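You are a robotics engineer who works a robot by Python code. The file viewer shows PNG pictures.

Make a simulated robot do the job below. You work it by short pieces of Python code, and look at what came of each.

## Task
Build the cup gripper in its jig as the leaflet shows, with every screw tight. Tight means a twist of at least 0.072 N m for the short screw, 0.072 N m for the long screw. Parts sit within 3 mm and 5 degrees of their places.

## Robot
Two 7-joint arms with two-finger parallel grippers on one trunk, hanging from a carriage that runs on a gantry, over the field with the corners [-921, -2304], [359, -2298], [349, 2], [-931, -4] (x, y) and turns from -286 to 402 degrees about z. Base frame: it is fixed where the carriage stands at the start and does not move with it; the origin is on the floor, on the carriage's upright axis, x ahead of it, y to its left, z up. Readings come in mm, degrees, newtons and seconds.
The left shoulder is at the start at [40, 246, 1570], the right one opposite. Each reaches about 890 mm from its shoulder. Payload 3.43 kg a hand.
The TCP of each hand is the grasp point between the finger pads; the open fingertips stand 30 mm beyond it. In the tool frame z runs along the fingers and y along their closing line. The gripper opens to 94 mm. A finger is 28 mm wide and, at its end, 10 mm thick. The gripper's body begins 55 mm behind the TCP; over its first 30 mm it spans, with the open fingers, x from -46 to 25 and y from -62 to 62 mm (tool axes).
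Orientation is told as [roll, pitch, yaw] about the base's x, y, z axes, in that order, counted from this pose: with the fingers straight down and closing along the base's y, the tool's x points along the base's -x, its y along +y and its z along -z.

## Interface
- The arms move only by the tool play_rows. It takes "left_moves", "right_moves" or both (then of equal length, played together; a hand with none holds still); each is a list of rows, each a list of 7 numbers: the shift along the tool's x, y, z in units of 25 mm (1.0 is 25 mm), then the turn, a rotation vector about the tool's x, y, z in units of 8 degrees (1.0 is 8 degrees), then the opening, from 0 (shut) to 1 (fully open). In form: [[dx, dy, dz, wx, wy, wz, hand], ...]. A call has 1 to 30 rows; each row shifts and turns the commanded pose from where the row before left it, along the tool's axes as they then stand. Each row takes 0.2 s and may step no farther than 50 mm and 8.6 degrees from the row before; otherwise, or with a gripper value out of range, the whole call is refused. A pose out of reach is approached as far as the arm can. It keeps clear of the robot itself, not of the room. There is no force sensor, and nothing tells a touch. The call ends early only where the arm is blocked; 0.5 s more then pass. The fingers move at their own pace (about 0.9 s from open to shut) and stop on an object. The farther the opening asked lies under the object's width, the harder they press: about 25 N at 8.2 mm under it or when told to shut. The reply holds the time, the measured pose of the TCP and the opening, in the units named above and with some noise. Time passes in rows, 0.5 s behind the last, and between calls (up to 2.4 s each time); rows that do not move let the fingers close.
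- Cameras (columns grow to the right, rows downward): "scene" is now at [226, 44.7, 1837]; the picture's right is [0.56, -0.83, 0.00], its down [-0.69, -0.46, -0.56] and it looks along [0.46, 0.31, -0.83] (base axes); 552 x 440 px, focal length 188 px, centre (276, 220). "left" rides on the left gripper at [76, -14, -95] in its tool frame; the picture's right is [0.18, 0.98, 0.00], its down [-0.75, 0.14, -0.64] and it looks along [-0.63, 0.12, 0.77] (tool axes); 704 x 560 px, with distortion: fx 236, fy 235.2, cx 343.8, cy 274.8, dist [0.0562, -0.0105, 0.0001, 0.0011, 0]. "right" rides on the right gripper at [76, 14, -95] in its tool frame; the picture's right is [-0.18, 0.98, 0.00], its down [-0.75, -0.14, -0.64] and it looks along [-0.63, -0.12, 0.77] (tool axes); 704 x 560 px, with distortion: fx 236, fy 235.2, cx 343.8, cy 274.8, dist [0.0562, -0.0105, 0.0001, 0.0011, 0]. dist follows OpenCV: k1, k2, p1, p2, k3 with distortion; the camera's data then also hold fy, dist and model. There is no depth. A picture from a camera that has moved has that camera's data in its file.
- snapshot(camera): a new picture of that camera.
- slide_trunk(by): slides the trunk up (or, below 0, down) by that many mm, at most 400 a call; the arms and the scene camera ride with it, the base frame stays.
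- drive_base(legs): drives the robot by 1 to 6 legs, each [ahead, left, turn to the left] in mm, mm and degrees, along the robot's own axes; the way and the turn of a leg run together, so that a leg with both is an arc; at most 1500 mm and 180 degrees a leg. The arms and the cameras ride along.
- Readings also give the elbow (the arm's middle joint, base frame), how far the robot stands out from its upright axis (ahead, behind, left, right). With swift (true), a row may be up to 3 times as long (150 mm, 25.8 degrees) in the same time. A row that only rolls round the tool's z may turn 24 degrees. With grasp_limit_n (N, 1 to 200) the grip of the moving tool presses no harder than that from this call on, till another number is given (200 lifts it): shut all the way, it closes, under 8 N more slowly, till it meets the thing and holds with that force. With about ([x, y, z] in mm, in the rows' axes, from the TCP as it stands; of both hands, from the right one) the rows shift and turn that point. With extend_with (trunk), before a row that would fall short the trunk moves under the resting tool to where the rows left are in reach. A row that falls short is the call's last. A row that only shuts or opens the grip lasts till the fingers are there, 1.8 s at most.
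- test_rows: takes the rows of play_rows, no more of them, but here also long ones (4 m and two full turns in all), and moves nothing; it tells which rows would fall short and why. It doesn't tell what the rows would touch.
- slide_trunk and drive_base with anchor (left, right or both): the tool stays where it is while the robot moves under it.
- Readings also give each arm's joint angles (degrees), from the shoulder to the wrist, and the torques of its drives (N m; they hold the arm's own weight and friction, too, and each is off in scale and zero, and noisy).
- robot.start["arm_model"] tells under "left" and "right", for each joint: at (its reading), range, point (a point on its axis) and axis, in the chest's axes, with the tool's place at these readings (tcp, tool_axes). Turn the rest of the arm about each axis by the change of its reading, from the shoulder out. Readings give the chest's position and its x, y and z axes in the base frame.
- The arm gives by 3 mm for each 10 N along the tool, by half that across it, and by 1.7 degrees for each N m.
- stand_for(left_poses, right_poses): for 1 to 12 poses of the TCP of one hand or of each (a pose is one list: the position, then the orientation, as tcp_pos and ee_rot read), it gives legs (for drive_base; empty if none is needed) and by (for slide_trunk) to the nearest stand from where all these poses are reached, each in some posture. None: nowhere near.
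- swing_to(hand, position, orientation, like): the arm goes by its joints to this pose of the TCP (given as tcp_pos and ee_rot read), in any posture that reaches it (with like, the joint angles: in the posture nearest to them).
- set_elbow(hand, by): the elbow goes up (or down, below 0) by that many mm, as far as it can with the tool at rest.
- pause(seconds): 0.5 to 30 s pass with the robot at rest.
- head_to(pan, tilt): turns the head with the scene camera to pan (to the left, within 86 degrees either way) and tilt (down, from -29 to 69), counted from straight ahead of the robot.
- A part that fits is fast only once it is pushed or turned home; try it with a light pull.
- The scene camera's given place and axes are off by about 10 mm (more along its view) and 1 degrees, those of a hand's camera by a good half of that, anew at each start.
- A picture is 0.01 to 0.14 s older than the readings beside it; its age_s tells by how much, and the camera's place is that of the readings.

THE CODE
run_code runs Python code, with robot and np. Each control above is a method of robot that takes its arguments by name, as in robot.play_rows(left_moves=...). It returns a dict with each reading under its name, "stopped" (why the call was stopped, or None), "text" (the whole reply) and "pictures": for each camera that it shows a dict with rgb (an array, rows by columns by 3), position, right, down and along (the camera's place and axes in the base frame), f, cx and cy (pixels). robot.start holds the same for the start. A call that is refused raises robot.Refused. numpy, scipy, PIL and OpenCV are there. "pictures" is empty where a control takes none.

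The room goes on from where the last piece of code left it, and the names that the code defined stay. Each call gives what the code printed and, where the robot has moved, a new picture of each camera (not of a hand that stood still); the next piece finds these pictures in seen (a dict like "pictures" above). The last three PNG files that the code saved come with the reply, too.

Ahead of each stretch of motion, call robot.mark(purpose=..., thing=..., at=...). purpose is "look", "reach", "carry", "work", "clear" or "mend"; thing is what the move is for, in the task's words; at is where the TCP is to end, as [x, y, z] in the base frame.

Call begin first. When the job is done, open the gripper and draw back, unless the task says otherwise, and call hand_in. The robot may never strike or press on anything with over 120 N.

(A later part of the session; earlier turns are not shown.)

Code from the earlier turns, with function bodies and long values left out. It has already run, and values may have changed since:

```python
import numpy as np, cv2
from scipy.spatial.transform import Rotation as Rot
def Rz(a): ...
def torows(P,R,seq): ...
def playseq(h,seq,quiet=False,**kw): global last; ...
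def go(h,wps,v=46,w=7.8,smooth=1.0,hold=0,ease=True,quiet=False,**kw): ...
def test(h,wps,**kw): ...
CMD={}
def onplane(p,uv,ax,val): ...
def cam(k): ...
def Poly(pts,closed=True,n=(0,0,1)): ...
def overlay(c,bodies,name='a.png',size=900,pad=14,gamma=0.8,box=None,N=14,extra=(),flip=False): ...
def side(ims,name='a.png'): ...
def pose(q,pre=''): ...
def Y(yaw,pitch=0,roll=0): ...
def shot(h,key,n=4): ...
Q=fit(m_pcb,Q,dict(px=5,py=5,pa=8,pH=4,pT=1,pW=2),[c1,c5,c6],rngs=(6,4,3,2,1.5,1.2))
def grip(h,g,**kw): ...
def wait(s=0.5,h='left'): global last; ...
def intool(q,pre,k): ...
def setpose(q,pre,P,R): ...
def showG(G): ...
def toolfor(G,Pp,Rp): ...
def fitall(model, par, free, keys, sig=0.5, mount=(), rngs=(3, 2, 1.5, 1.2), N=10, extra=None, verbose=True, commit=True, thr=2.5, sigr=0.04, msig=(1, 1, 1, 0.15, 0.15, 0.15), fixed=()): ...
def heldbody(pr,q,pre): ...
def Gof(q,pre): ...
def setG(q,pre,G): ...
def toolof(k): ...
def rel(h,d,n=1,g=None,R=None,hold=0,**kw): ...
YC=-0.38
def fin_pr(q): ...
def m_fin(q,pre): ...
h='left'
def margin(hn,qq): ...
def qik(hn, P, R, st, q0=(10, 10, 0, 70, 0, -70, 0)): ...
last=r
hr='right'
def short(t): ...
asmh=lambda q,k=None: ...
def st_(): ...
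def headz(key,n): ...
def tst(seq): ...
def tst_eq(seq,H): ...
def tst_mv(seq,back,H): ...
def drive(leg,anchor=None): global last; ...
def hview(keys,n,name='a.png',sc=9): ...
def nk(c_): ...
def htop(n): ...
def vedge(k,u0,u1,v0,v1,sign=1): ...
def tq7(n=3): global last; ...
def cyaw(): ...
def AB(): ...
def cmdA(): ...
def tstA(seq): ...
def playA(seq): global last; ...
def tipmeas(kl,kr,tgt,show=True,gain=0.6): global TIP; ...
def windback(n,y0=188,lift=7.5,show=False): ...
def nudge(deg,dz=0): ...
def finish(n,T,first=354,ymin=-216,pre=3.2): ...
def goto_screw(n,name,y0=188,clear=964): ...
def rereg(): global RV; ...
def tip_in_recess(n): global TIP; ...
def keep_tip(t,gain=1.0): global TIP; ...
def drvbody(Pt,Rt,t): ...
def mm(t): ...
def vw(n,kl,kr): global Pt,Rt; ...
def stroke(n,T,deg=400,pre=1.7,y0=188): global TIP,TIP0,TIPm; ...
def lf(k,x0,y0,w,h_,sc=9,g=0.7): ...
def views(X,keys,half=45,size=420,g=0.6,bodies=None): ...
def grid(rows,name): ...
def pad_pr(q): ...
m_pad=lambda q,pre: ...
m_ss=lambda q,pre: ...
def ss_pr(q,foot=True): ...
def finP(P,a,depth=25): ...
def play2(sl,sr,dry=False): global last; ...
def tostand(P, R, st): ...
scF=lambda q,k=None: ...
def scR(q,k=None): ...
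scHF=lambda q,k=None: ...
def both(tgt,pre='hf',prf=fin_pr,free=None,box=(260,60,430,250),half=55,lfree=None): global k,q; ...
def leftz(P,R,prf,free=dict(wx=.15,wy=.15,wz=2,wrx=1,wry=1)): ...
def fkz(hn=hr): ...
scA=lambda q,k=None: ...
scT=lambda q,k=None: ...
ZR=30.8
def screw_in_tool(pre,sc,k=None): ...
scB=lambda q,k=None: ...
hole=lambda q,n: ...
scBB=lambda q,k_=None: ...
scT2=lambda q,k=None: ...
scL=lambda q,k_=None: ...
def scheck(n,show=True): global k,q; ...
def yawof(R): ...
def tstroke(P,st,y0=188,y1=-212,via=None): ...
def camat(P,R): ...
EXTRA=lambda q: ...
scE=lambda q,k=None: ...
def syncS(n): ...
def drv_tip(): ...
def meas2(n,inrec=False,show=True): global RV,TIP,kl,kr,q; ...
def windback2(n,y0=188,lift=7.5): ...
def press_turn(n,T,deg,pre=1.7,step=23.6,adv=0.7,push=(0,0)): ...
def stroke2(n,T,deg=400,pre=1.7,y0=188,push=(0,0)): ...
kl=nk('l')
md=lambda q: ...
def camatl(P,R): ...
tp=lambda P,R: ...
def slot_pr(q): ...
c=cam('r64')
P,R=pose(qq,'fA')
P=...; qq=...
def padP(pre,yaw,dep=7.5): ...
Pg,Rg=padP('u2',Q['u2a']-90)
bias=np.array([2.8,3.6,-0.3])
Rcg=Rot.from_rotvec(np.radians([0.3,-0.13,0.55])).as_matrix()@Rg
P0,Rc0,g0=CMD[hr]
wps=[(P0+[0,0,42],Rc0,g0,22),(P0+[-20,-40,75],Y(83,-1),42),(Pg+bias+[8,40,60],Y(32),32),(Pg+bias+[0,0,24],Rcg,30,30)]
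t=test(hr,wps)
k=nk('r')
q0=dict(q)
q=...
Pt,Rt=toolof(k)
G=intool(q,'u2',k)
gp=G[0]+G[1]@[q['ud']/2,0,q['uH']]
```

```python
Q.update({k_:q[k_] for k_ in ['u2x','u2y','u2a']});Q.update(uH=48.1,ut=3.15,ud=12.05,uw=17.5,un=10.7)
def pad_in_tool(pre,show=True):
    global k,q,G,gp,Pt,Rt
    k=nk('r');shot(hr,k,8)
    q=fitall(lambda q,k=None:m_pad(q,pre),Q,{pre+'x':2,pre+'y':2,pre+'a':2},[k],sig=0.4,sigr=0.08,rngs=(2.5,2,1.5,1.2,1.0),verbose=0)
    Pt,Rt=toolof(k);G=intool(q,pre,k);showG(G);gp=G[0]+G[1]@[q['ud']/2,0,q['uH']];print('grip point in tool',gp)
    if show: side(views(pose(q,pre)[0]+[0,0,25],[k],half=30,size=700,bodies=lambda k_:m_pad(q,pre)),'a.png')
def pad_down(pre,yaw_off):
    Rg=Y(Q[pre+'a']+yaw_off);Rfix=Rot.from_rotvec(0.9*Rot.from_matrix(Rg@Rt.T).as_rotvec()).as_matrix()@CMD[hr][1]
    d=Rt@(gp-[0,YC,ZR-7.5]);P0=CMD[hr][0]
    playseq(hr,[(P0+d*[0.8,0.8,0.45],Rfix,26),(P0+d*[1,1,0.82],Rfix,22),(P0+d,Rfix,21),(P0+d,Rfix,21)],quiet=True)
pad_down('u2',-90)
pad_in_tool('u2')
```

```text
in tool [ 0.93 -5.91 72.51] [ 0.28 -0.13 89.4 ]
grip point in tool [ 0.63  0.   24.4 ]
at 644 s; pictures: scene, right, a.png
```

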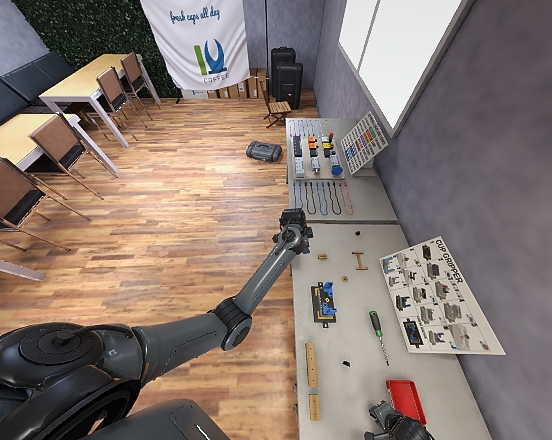

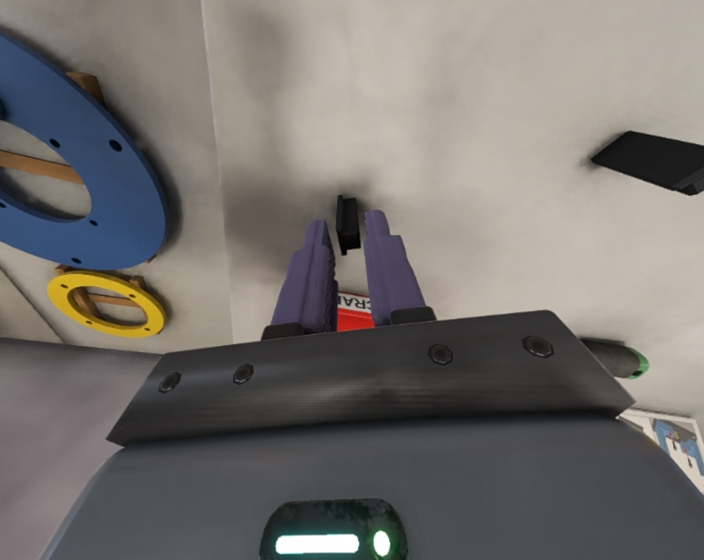

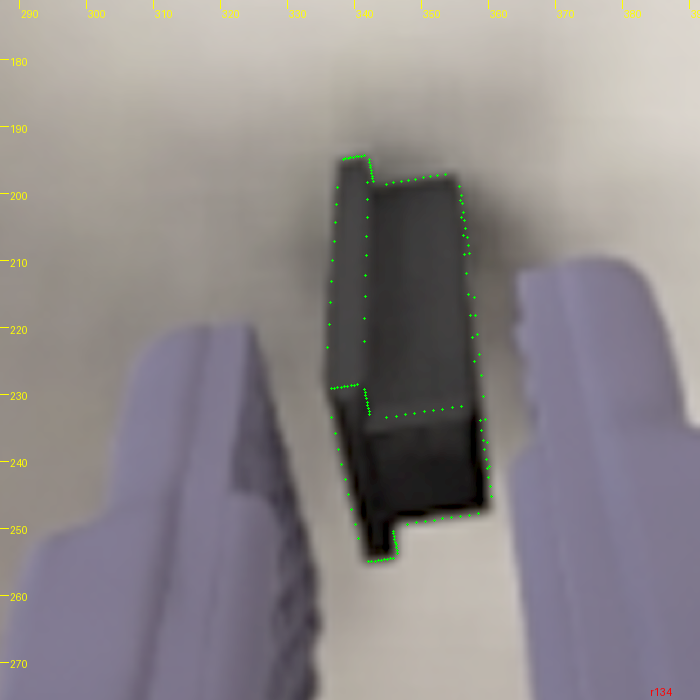

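```python
def pad_close(pre):
    global k,q,GU
    d=Rt@np.array([0,gp[1]-YC,gp[2]-(ZR-7.6)])
    P0,Rc0,g0=CMD[hr];playseq(hr,[(P0+d,Rc0,17),(P0+d,Rc0,17)],quiet=True)
    pad_in_tool(pre,show=False)
    grip(hr,2);wait(0.5,hr)
    setG(Q,'hu',G)
    k=nk('r');shot(hr,k,8)
    q=fitall(scHU,Q,dict(hux=.7,huy=1,hua=1.5,hurx=1,hury=.7),[k],sig=0.01,sigr=0.001,commit=False,rngs=(2,1.5,1.2));q['_tool']=toolof(k)
    Q.update({k_:q[k_] for k_ in q if k_.startswith('hu')});GU=Gof(Q,'hu');showG(GU)
    side([overlay(cam(k),scHU(q),None,size=800,box=(315,180,385,270),gamma=0.6)],'a.png')
scHU=lambda q,k=None:[heldbody(pad_pr(q),q,'hu')]
pad_close('u2')
```

```text
in tool [ 0.06 -6.27 70.2 ] [ 0.27 -0.13 90.16]
grip point in tool [-0.15 -0.35 22.08]
right t=645.7 stop=None P=[778.   11.6 919. ] rpy=[-0.1, -0.3, 24.9] gap=11.3 dP=[-2.33 -3.56  2.71] dR=[-0.2   0.   -0.14]
   q=[-19.9, 36.2, -8.0, 93.0, -53.0, -51.4, 100.6] tq=[3.64, 11.67, 4.2, 4.81, 0.02, -0.01, -0.11] chestz=1559.0
right t=646.2 stop=None P=[778.1  11.5 919. ] rpy=[-0.1, -0.3, 24.9] gap=11.3 dP=[-2.23 -3.66  2.71] dR=[-0.2   0.   -0.14]
   q=[-19.9, 36.2, -8.0, 93.0, -53.0, -51.4, 100.6] tq=[3.65, 11.87, 4.28, 4.78, -0.02, -0.02, -0.12] chestz=1559.0
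hux=-0.07(0.12) huy=-6.61(0.12) hua=90.05(0.69) hurx=-0.39(0.24) hury=0.47(0.22)
   r136 [0. 0. 0. 0. 0. 0.] n 54 med 0.10
in tool [ 0.07 -6.61 70.2 ] [ 0.47  0.39 90.05]
at 646 s; pictures: scene, right, a.png
```

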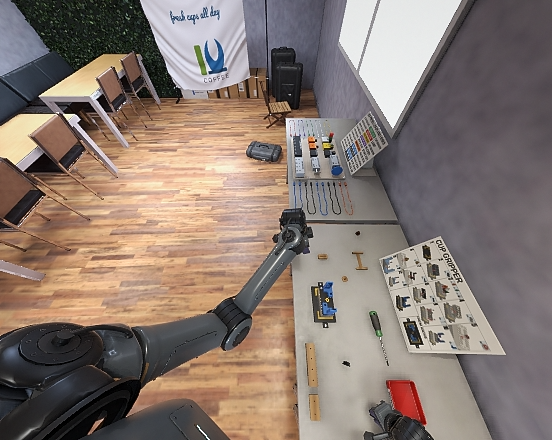

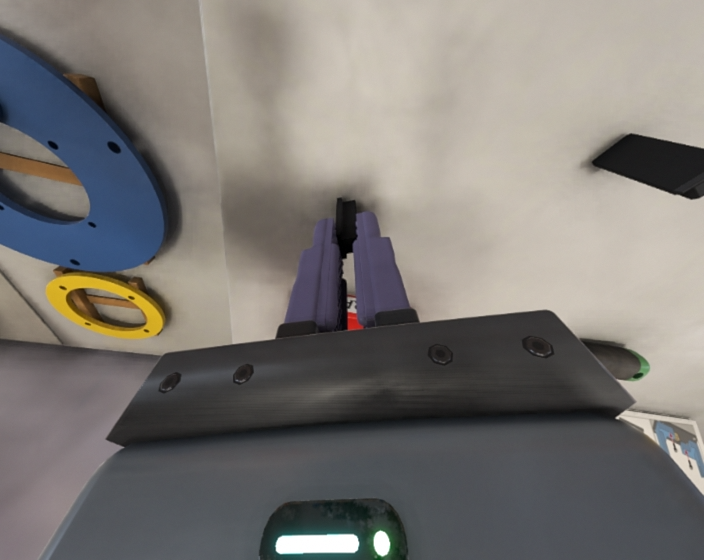

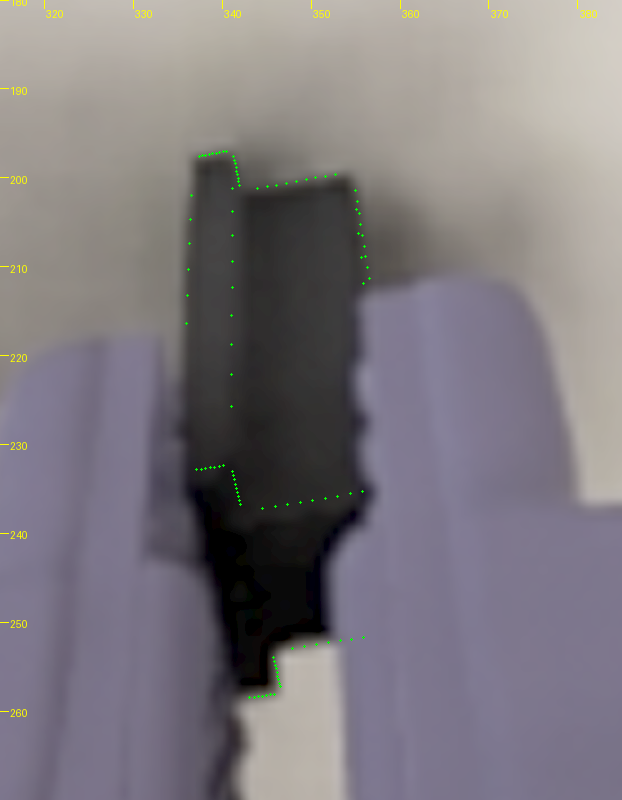

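```python
def slot(q,n,z=None):
    P,R=pose(q,'F'+n);return P+R@[(q['fs0']+q['fs1'])/2-q['ut']/2,(q['fy0']+q['fy1'])/2,q['fH'] if z is None else z],R
SB,RS=slot(Q,'B');Pt1,Rt1=toolfor(GU,SB+[0,0,10],Rz(Q['FBa']));print(SB,Pt1,yawof(Rt1))
Rc1=Rot.from_rotvec(np.radians([0.15,0.0,0.6])).as_matrix()@Rt1
P0,Rc0,g0=CMD[hr];bias=np.array([1.0,2.6,2.5])
robot.mark(purpose='carry',thing='first pad',at=[float(x) for x in Pt1-[0,0,49]])
wps=[(P0+[0,0,25],Rc0,g0,20),(np.array([760,100,1030.]),Y(65),g0),(np.array([715,270,1108.]),Y(125),g0),(np.array([665,405,1117.]),Y(170),g0),(Pt1+bias,Rc1,g0,20)]
t=test(hr,wps)
```

```text
[ 648.44  433.15 1025.01] [ 648.78  427.01 1105.25] 178.41869625657736
23 rows: every row is in reach
at 646 s; pictures: scene
```

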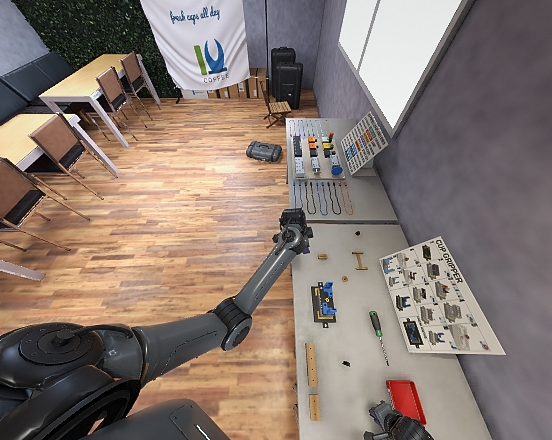

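```python
go(hr,wps,hold=1,smooth=0.6)
def pcheck(n,fitpad=True):
    global k,kl,q,GU
    k=nk('r');shot(hr,k,8);kl=nk('l');shot(h,kl,6)
    sc=lambda q,k_=None:asmh(q)+EXTRA(q)+[heldbody(pad_pr(q),q,'hu')] if (k_ is None or k_[0]=='r') else asmh(q)+EXTRA(q)
    fr={f'F{m}{c_}':s_ for m in 'AB' for c_,s_ in dict(x=.4,y=.4,a=.7,rx=.4,ry=.4).items()}
    if fitpad: fr.update(hux=.3,huy=.2,hury=.5,hurx=.5)
    q=fitall(sc,Q,fr,[k,kl],sig=0.8,sigr=0.1,rngs=(6,4,3,2,1.5,1.2),verbose=0);q['_tool']=toolof(k)
    Q.update({k_:q[k_] for k_ in fr});GU=Gof(Q,'hu')
    Pt,Rt=toolof(k);P=Pt+Rt@GU[0];R=Rt@GU[1];S,RS=slot(q,n);e=P-S
    print('pad-slot',e,'rot',np.degrees(Rot.from_matrix(R@RS.T).as_rotvec()),'cmd-tool',CMD[hr][0]-Pt,'read-tool',np.array(last['right_tcp_pos'])-Pt,'tq',last['right_joint torques'][:4],'finger',pose(q,'F'+n)[0],[round(float(q[f'F{n}{c_}']),2) for c_ in('a','rx','ry')])
    q2=dict(q);q2.update(setpose({},'w',P,R))
    side([overlay(cam(k),sc(q,k),None,size=750,box=(300,150,400,260),gamma=0.6)]+views(S,[kl],half=35,size=750,bodies=lambda k_:m_fin(q,'F'+n)+[(pad_pr(q),P,R)],g=0.6),'a.png')
    return e,Rot.from_matrix(R@RS.T)
e,dR=pcheck('B')
```

```text
right t=651.3 stop=None P=[ 649.3  428.9 1107.1] rpy=[0.6, -0.4, 178.8] gap=11.3 dP=[-0.48 -0.71 -0.65] dR=[-0.36 -0.06 -0.22]
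   q=[77.1, 3.8, -105.4, 59.4, -69.9, -2.4, 24.9] tq=[23.99, -0.73, 6.81, 0.07, -0.08, 0.03, -0.09] chestz=1559.9
pad-slot [ 0.62  0.92 11.66] rot [-0.13 -0.09  0.72] cmd-tool [0.56 1.33 0.85] read-tool [0.08 0.62 0.2 ] tq [23.99, -0.73, 6.81, 0.07] finger [663.19 404.46 939.96] [-91.86, -0.05, -0.08]
at 651 s; pictures: scene, right, a.png
```

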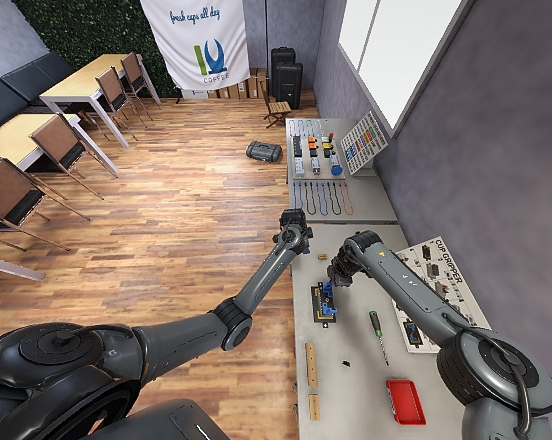

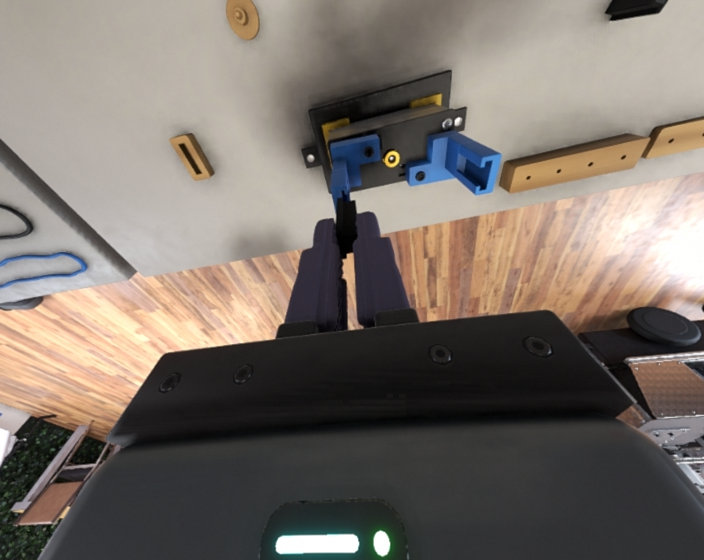

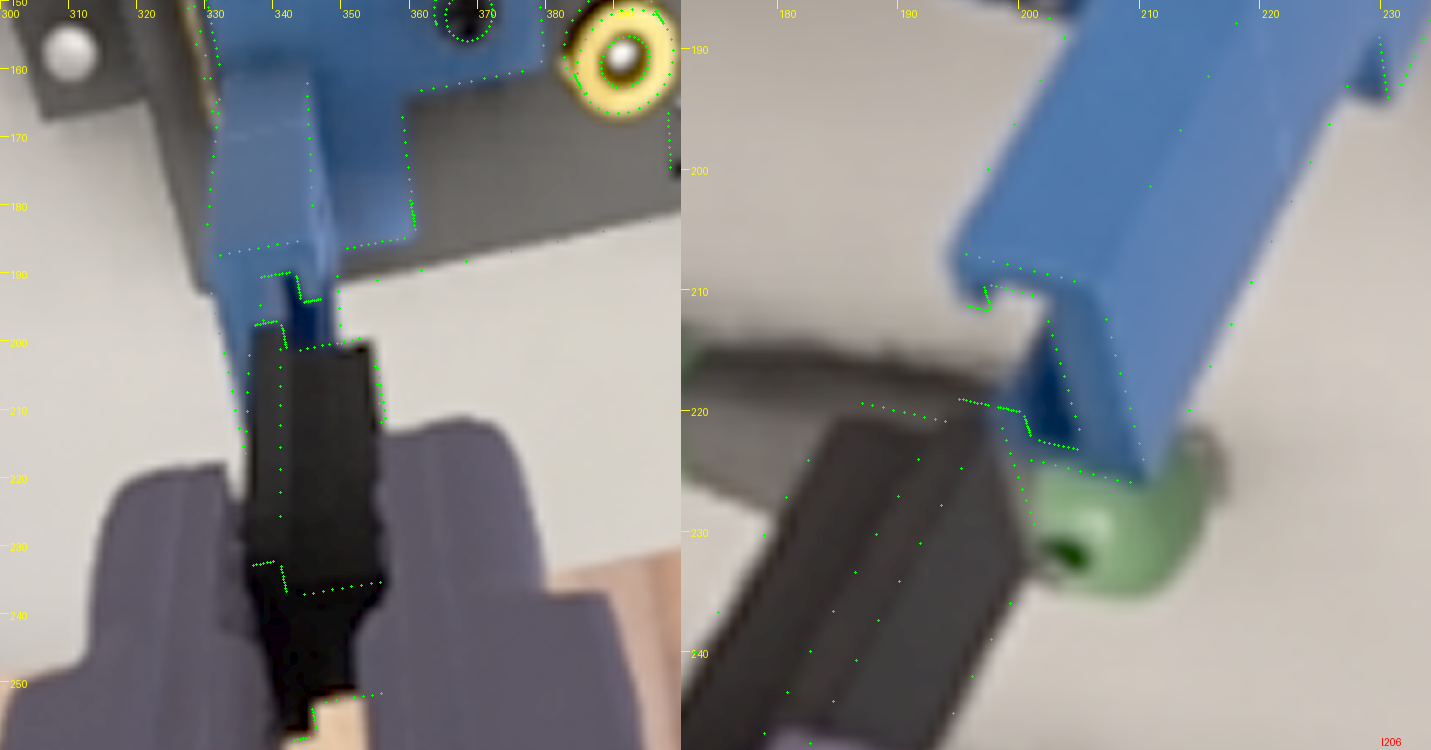

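```python
def ptri(n):
    Pt,Rt=toolof(k);P=Pt+Rt@GU[0];R=Rt@GU[1];q2=dict(Q);q2.update(setpose({},'w',P,R))
    sc=lambda q,k_=None:asmh(q)+EXTRA(q)+[(pad_pr(q),*pose(q,'w'))]
    q2=fitall(sc,q2,dict(wx=1.5,wy=1.5,wz=2),[k,kl],sig=0.8,sigr=0.1,rngs=(3,2,1.5,1.2),verbose=0,commit=False)
    e=pose(q2,'w')[0]-slot(Q,n)[0];print('triangulated pad-slot',e);return e,q2
e2,q2=ptri('B')
side(views(slot(Q,'B')[0],[kl],half=35,size=750,bodies=lambda k_:m_fin(Q,'FB')+[(pad_pr(Q),*pose(q2,'w'))],g=0.6),'a.png')
```

```text
triangulated pad-slot [ 1.14  0.84 12.67]
at 651 s; pictures: a.png
```

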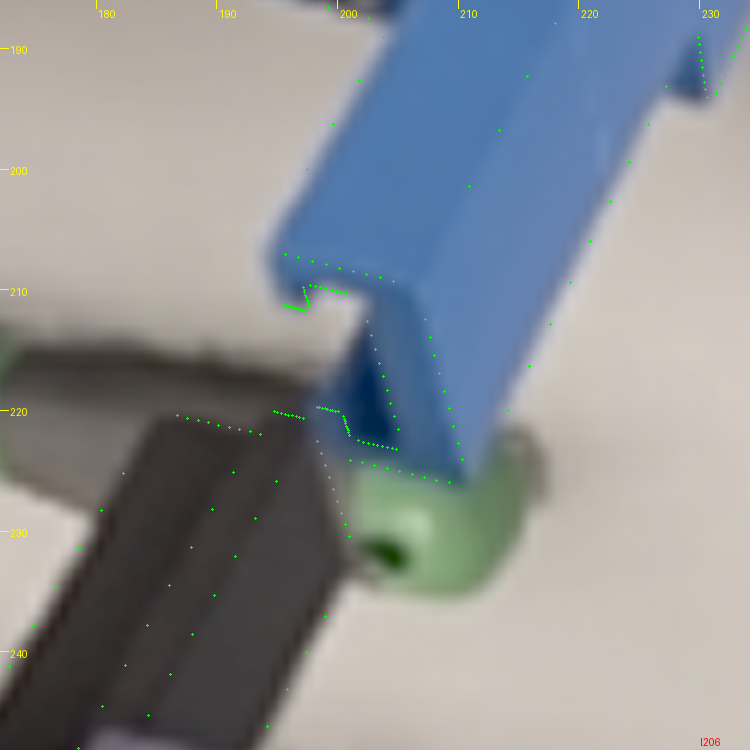

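```python
rel(hr,(-1.0,-0.85,-10.2),2,R=Rz(-0.7)@CMD[hr][1],hold=2,quiet=True)
e,dR=pcheck('B');e2,q2=ptri('B')
```

```text
pad-slot [ 0.03 -0.66  1.46] rot [-0.8  -0.01  0.17] cmd-tool [0.16 2.03 0.85] read-tool [-0.42  0.47  0.29] tq [23.3, -0.76, 6.61, 0.22] finger [663.14 404.5  939.96] [-91.89, -0.07, -0.05]
triangulated pad-slot [ 0.51 -1.01  2.34]
at 652 s; pictures: scene, right, a.png
```

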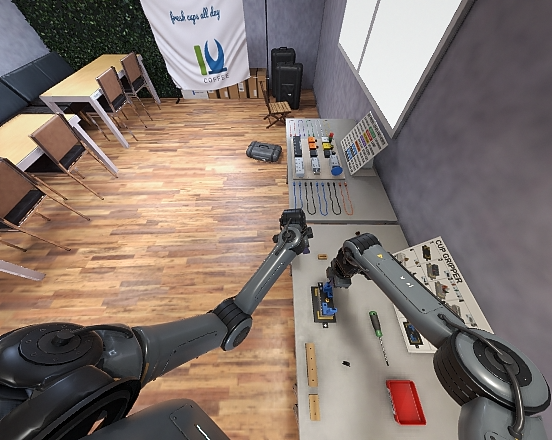

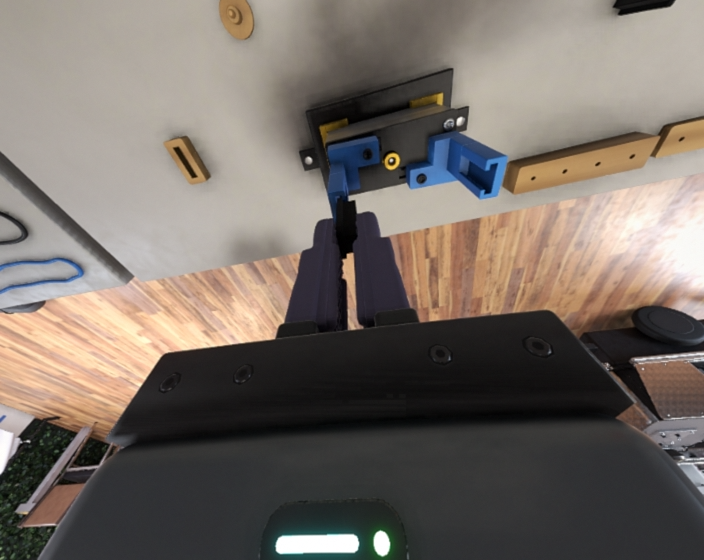

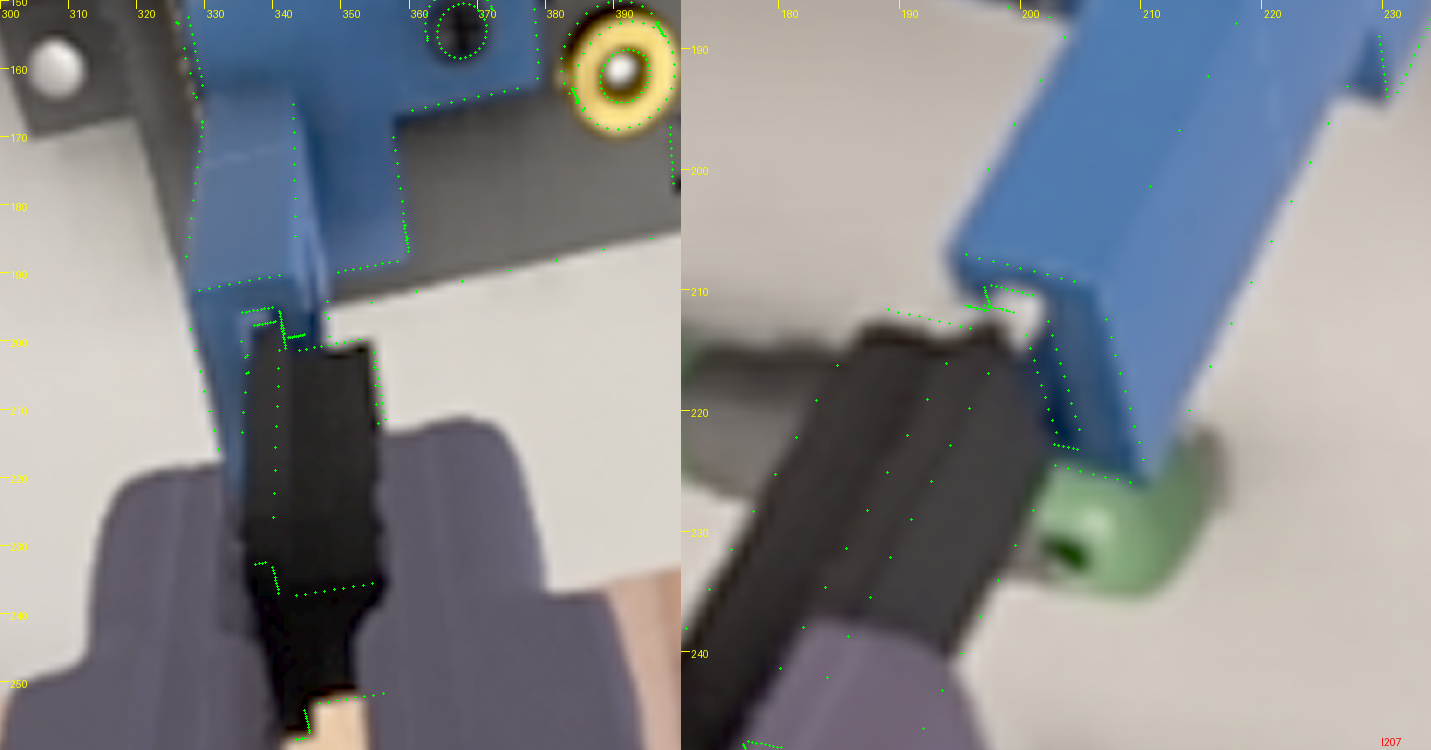

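```python
Q['hurx']=-0.2
P0,Rc0,g0=CMD[hr];c_=np.array([-0.3,0.7,0])
seq=[(P0+c_+[0,0,dz],Rc0,g0) for dz in(-0.6,-2.0,-3.8,-5.6)]
playseq(hr,seq+[seq[-1]],quiet=True)
e,dR=pcheck('B',fitpad=False)
```

```text
pad-slot [-0.35 -0.1  -3.53] rot [-0.28 -0.04  0.08] cmd-tool [0.23 2.26 0.25] read-tool [-0.84  0.9  -0.21] tq [23.26, -1.76, 6.4, -0.12] finger [663.17 404.45 939.96] [-91.83, -0.08, -0.05]
at 653 s; pictures: scene, right, a.png
```

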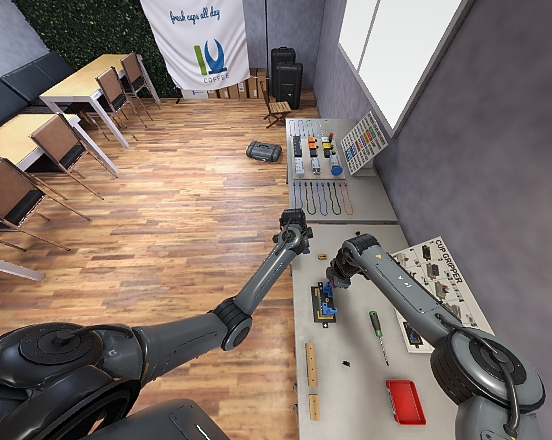

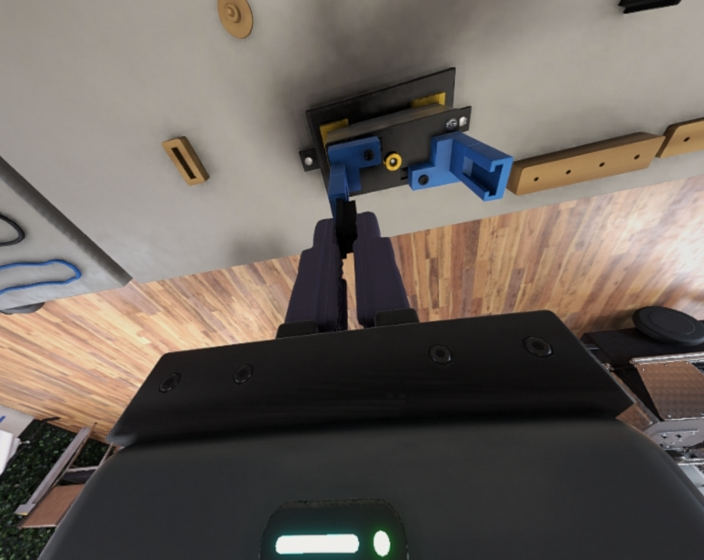

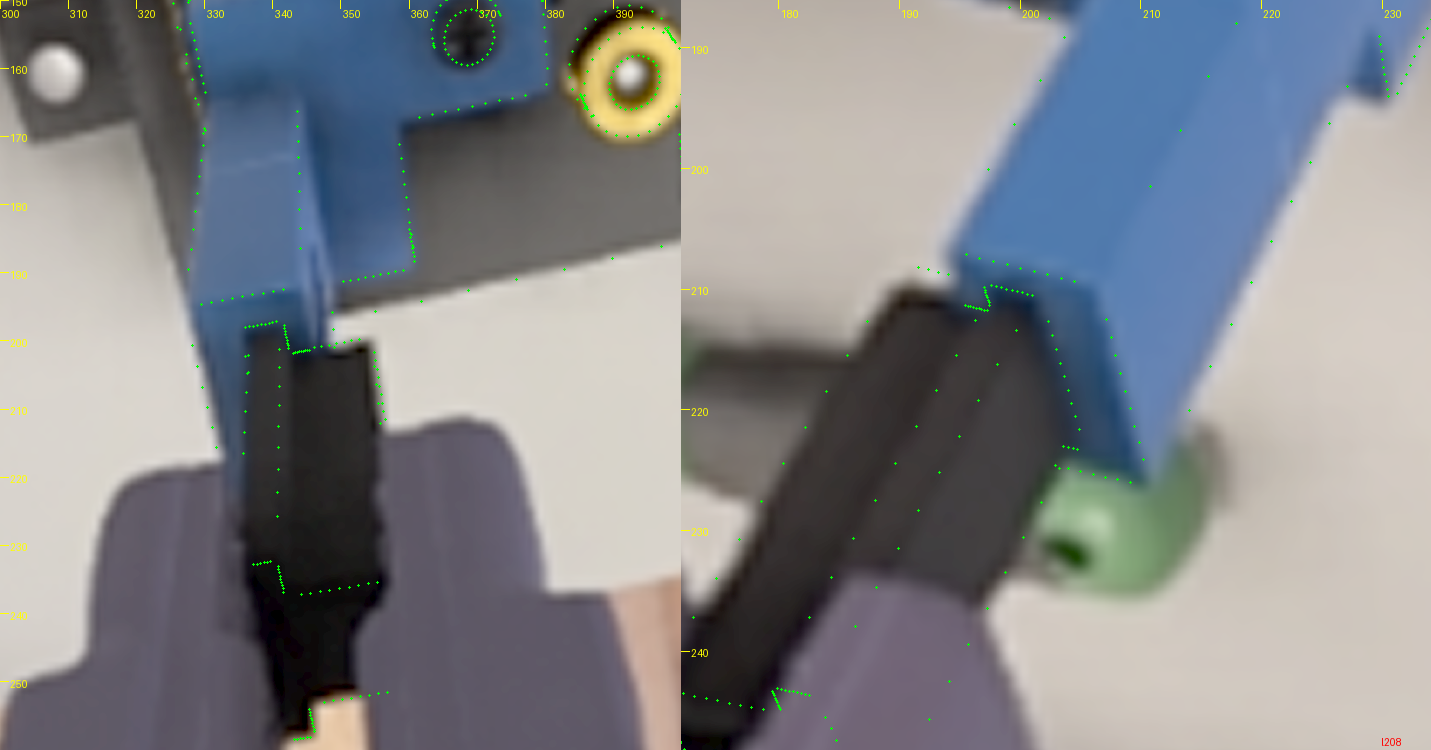

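```python
P0,Rc0,g0=CMD[hr]
seq=[(P0+[0.1,0,dz],Rc0,g0) for dz in(-3,-8,-14,-20,-25,-28.5,-30)]
print(short(robot.test_rows(right_moves=torows(P0,Rc0,seq+[(P0+[0,0,-42],Rc0,g0)]))['text']))
playseq(hr,seq+[seq[-1]],quiet=True)
e,dR=pcheck('B',fitpad=False);print(last['right_joint angles'])
```

```text
ok
pad-slot [ -0.26   0.58 -33.59] rot [-0.41 -0.03 -0.12] cmd-tool [0.3  1.98 0.27] read-tool [-0.58 -0.48  0.02] tq [23.27, -1.77, 6.0, 0.1] finger [663.19 404.11 939.96] [-91.48, -0.03, -0.02]
[72.7, 1.1, -107.7, 52.2, -65.7, -2.5, 21.9]
at 655 s; pictures: scene, right, a.png
```

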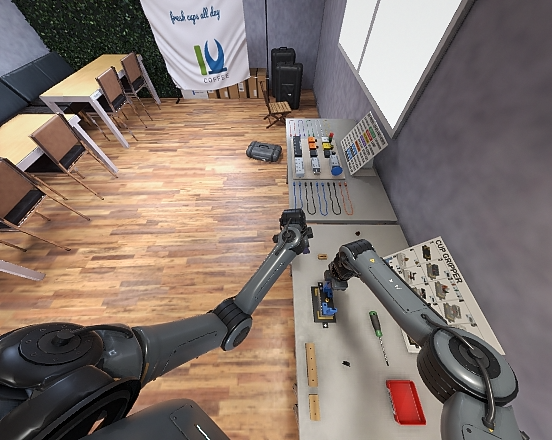

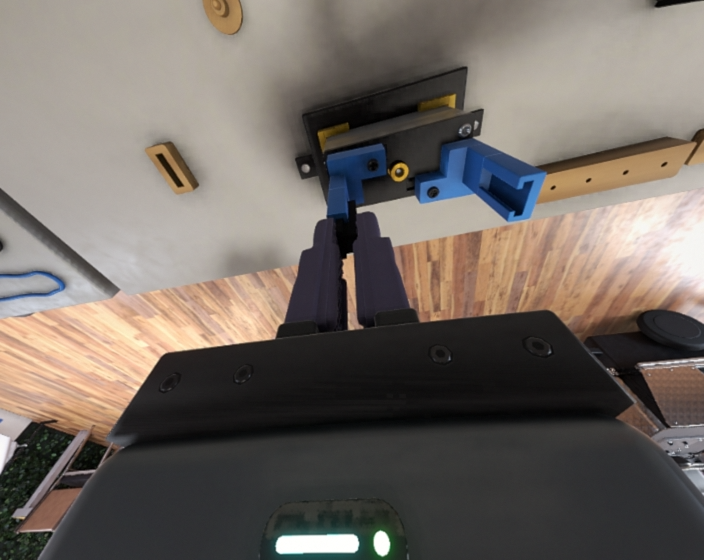

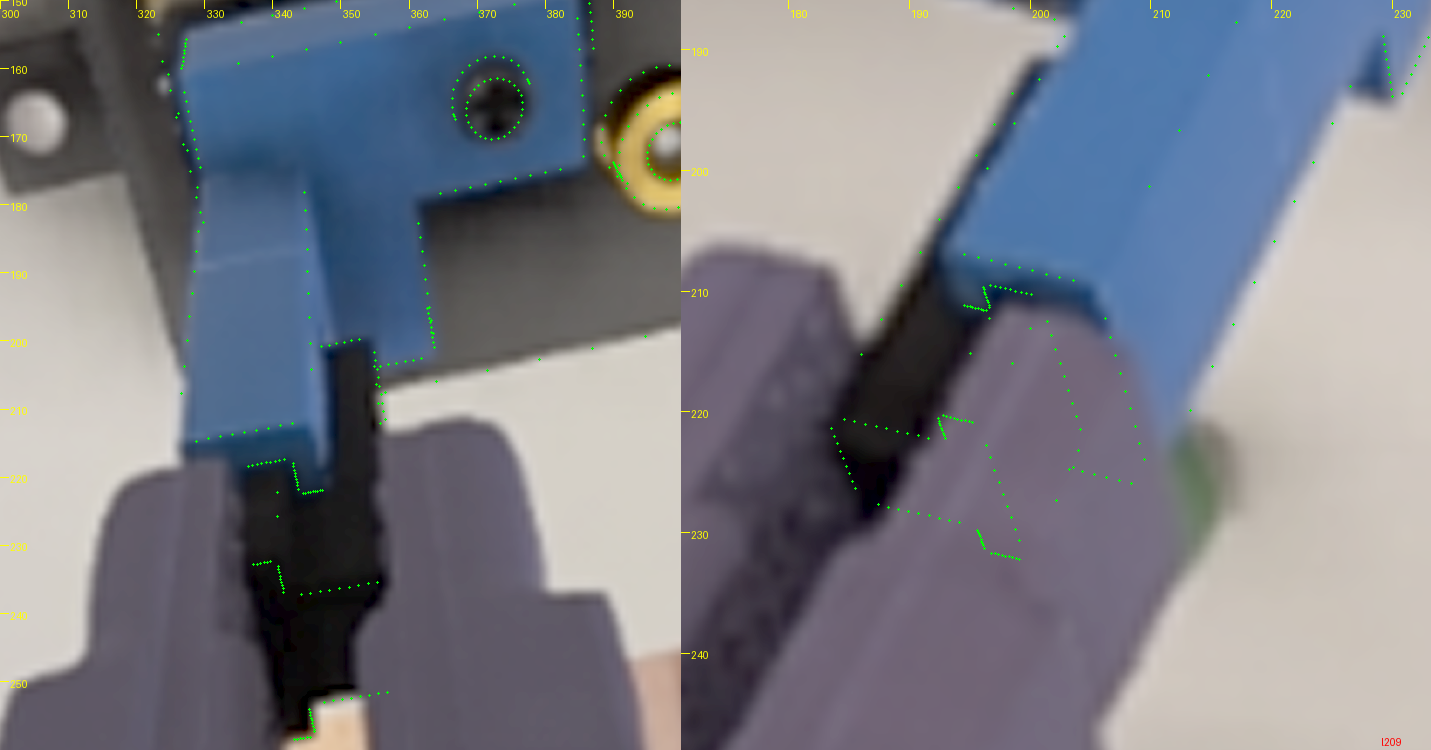

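```python
P0,Rc0,g0=CMD[hr]
seq=[(P0+[0.1,dy,dz],Rc0,g0) for dy,dz in((0.6,-2.2),(1.0,-4.4),(1.0,-6.2),(1.0,-7.8))]
playseq(hr,seq+[seq[-1]],quiet=True)
e,dR=pcheck('B',fitpad=False)
```

```text
pad-slot [  0.18   1.87 -39.1 ] rot [-0.97 -0.05  0.15] cmd-tool [ 0.54  1.68 -2.18] read-tool [0.86 0.32 0.57] tq [20.73, -1.4, 4.7, -0.1] finger [663.15 404.5  939.96] [-91.83, 0.39, -0.27]
at 656 s; pictures: scene, right, a.png
```

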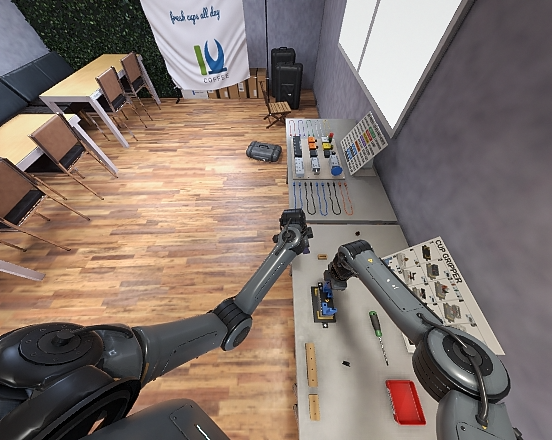

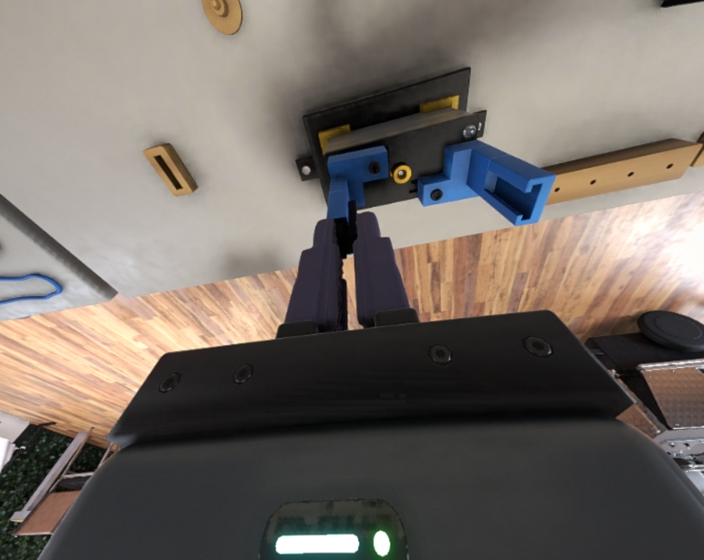

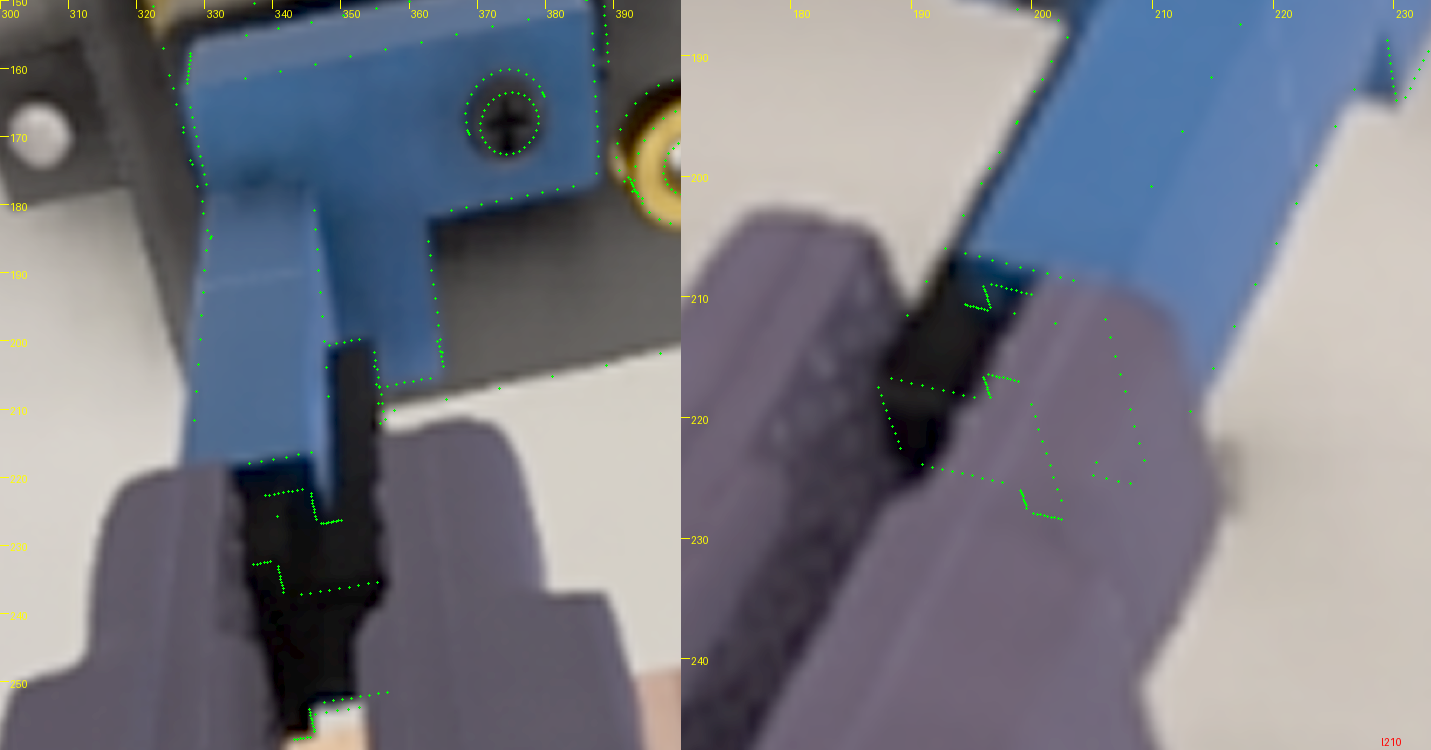

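```python
P0,Rc0,g0=CMD[hr]
robot.mark(purpose='clear',thing='first pad',at=[float(x) for x in P0+[0,0,35]])
playseq(hr,[(P0+[0,0,3.0],Rc0,g0),(P0+[0,0,3.0],Rc0,28)],quiet=True)
kREL=nk('r');shot(hr,kREL,6)
P0,Rc0,g0=CMD[hr]
Pg,Rg=padP('u1',Q['u1a']+90);bias=np.array([2.0,2.8,-1.0])
Rcg=Rot.from_rotvec(np.radians([0.3,0.0,0.3])).as_matrix()@Rg
robot.mark(purpose='reach',thing='second pad',at=[float(x) for x in Pg])
wps=[(P0+[0,0,28],Rc0,28,20),(P0+[35,-40,42],Y(176),30),(np.array([712,270,1070.]),Y(168),30),(Pg+bias+[0,10,60],Y(160),30),(Pg+bias+[0,0,24],Rcg,30,30)]
t=test(hr,wps);assert 'every row' in t['text']
go(hr,wps,hold=1,smooth=0.5)
pad_in_tool('u1',show=False)
ims=views(pose(q,'u1')[0]+[0,0,25],[k],half=30,size=600,bodies=lambda k_:m_pad(q,'u1'))
kl=nk('l');shot(h,kl,8)
q2=dict(Q);q2.update(FBrx=0.,FBry=0.,FBy=405.);S,RS=slot(q2,'B',46.1);q2.update(setpose({},'UB',S,RS))
sc=lambda q,k_=None:asmh(q)+EXTRA(q)+m_pad(q,'UB')
q2=fitall(sc,q2,dict(FBx=.5,FBy=1,FBa=1,FBrx=.5,FBry=.5,UBx=.5,UBy=1,UBz=2),[kl],sig=1,sigr=0.1,rngs=(4,3,2,1.5,1.2))
side(ims+views(S+[0,0,30],[kl],half=45,size=600,bodies=lambda k_:sc(q2),g=0.7)+[overlay(cam(kREL),m_pad(q2,'UB'),None,size=600,box=(300,150,400,270),gamma=0.6)],'a.png')
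```

```text
11 rows: every row is in reach
right t=659.6 stop=None P=[711.  154.1 942.9] rpy=[-0.1, 0.1, 158.9] gap=29.5 dP=[-0.46 -2.83  0.3 ] dR=[-0.24 -0.13  0.1 ]
   q=[57.6, 39.6, -114.3, 92.4, -44.5, -26.3, 35.6] tq=[15.27, 4.28, 5.29, 2.51, 0.06, -0.03, -0.15] chestz=1558.3
in tool [-2.27  5.07 93.82] [  0.17  -0.11 -90.31]
grip point in tool [-2.1  -0.86 45.71]
FBx=662.82(0.19) FBy=404.13(0.15) FBa=-92.13(0.31) FBrx=0.11(0.12) FBry=-0.04(0.16) UBx=648.32(0.47) UBy=433.12(0.30) UBz=985.78(0.42)
   l211 [-1.96 -0.35  0.77  0.02  0.05  0.05] n 760 med 0.21
at 660 s; pictures: scene, right, a.png
```

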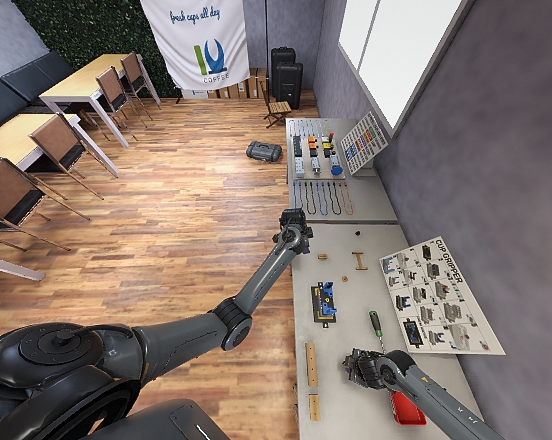

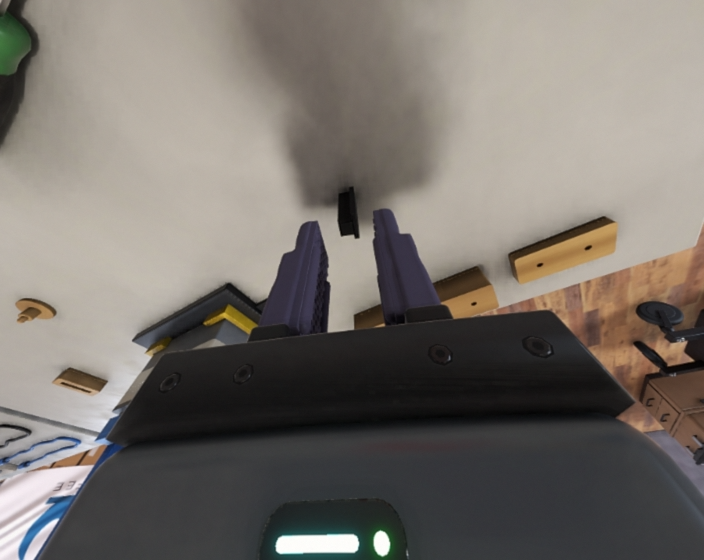

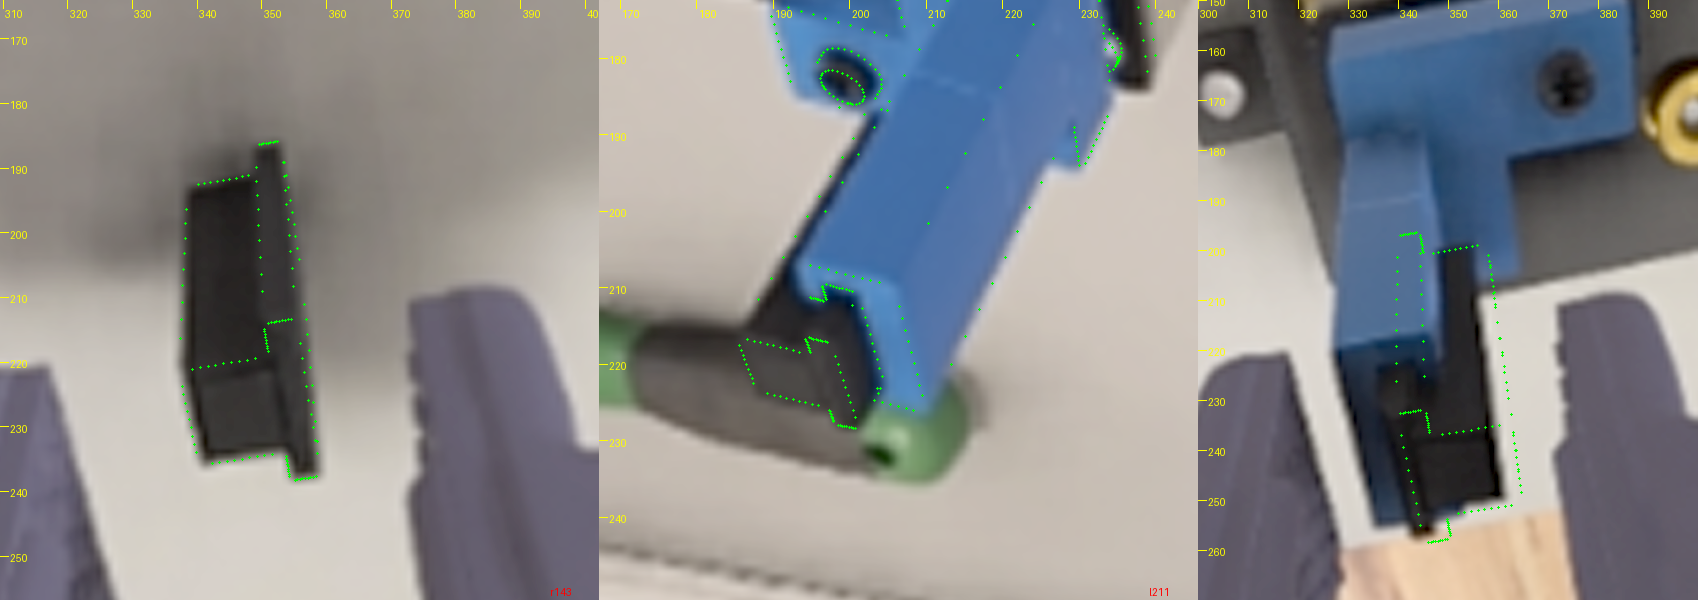

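```python
Q.update({k_:q2[k_] for k_ in q2 if k_.startswith('UB')});Q.update(FBrx=0.,FBry=0.,FBy=404.4)
Q.update({k_:q[k_] for k_ in ['u1x','u1y','u1a']})
EXTRA=lambda q:m_fin(q,'FB')+m_fin(q,'FA')+m_ss(q,'SA')+m_ss(q,'SB')+m_pad(q,'UB')
gp=gp-[0,0,0.6]
pad_down('u1',90)
pad_in_tool('u1',show=False)
assert abs(gp[1]-YC)<2.5
pad_close('u1')
```

```text
in tool [ 0.28  6.1  72.9 ] [  0.06  -0.11 -90.22]
grip point in tool [ 0.36  0.17 24.79]
in tool [ 0.5   5.96 71.49] [ -0.08  -0.05 -90.32]
grip point in tool [ 0.46 -0.02 23.38]
right t=661.8 stop=None P=[708.9 154.8 921.4] rpy=[0.0, 0.0, 158.4] gap=11.2 dP=[-0.62 -2.75  2.2 ] dR=[-0.45 -0.1  -0.12]
   q=[55.2, 37.3, -114.3, 87.8, -42.1, -25.4, 34.0] tq=[15.32, 4.11, 5.14, 2.23, 0.01, -0.01, -0.11] chestz=1558.3
right t=662.3 stop=None P=[708.9 154.8 921.4] rpy=[0.0, 0.0, 158.4] gap=11.2 dP=[-0.62 -2.75  2.2 ] dR=[-0.45 -0.1  -0.12]
   q=[55.2, 37.3, -114.3, 87.8, -42.1, -25.4, 34.0] tq=[15.28, 4.04, 5.08, 2.14, 0.0, -0.02, -0.1] chestz=1558.3
hux=-0.50(0.12) huy=5.55(0.14) hua=-90.77(0.68) hurx=-0.39(0.26) hury=0.19(0.23)
   r146 [ 0.  0.  0.  0.  0. -0.] n 46 med 0.12
in tool [ 0.5   5.55 71.49] [ -0.18  -0.4  -90.77]
at 662 s; pictures: scene, right, a.png
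```

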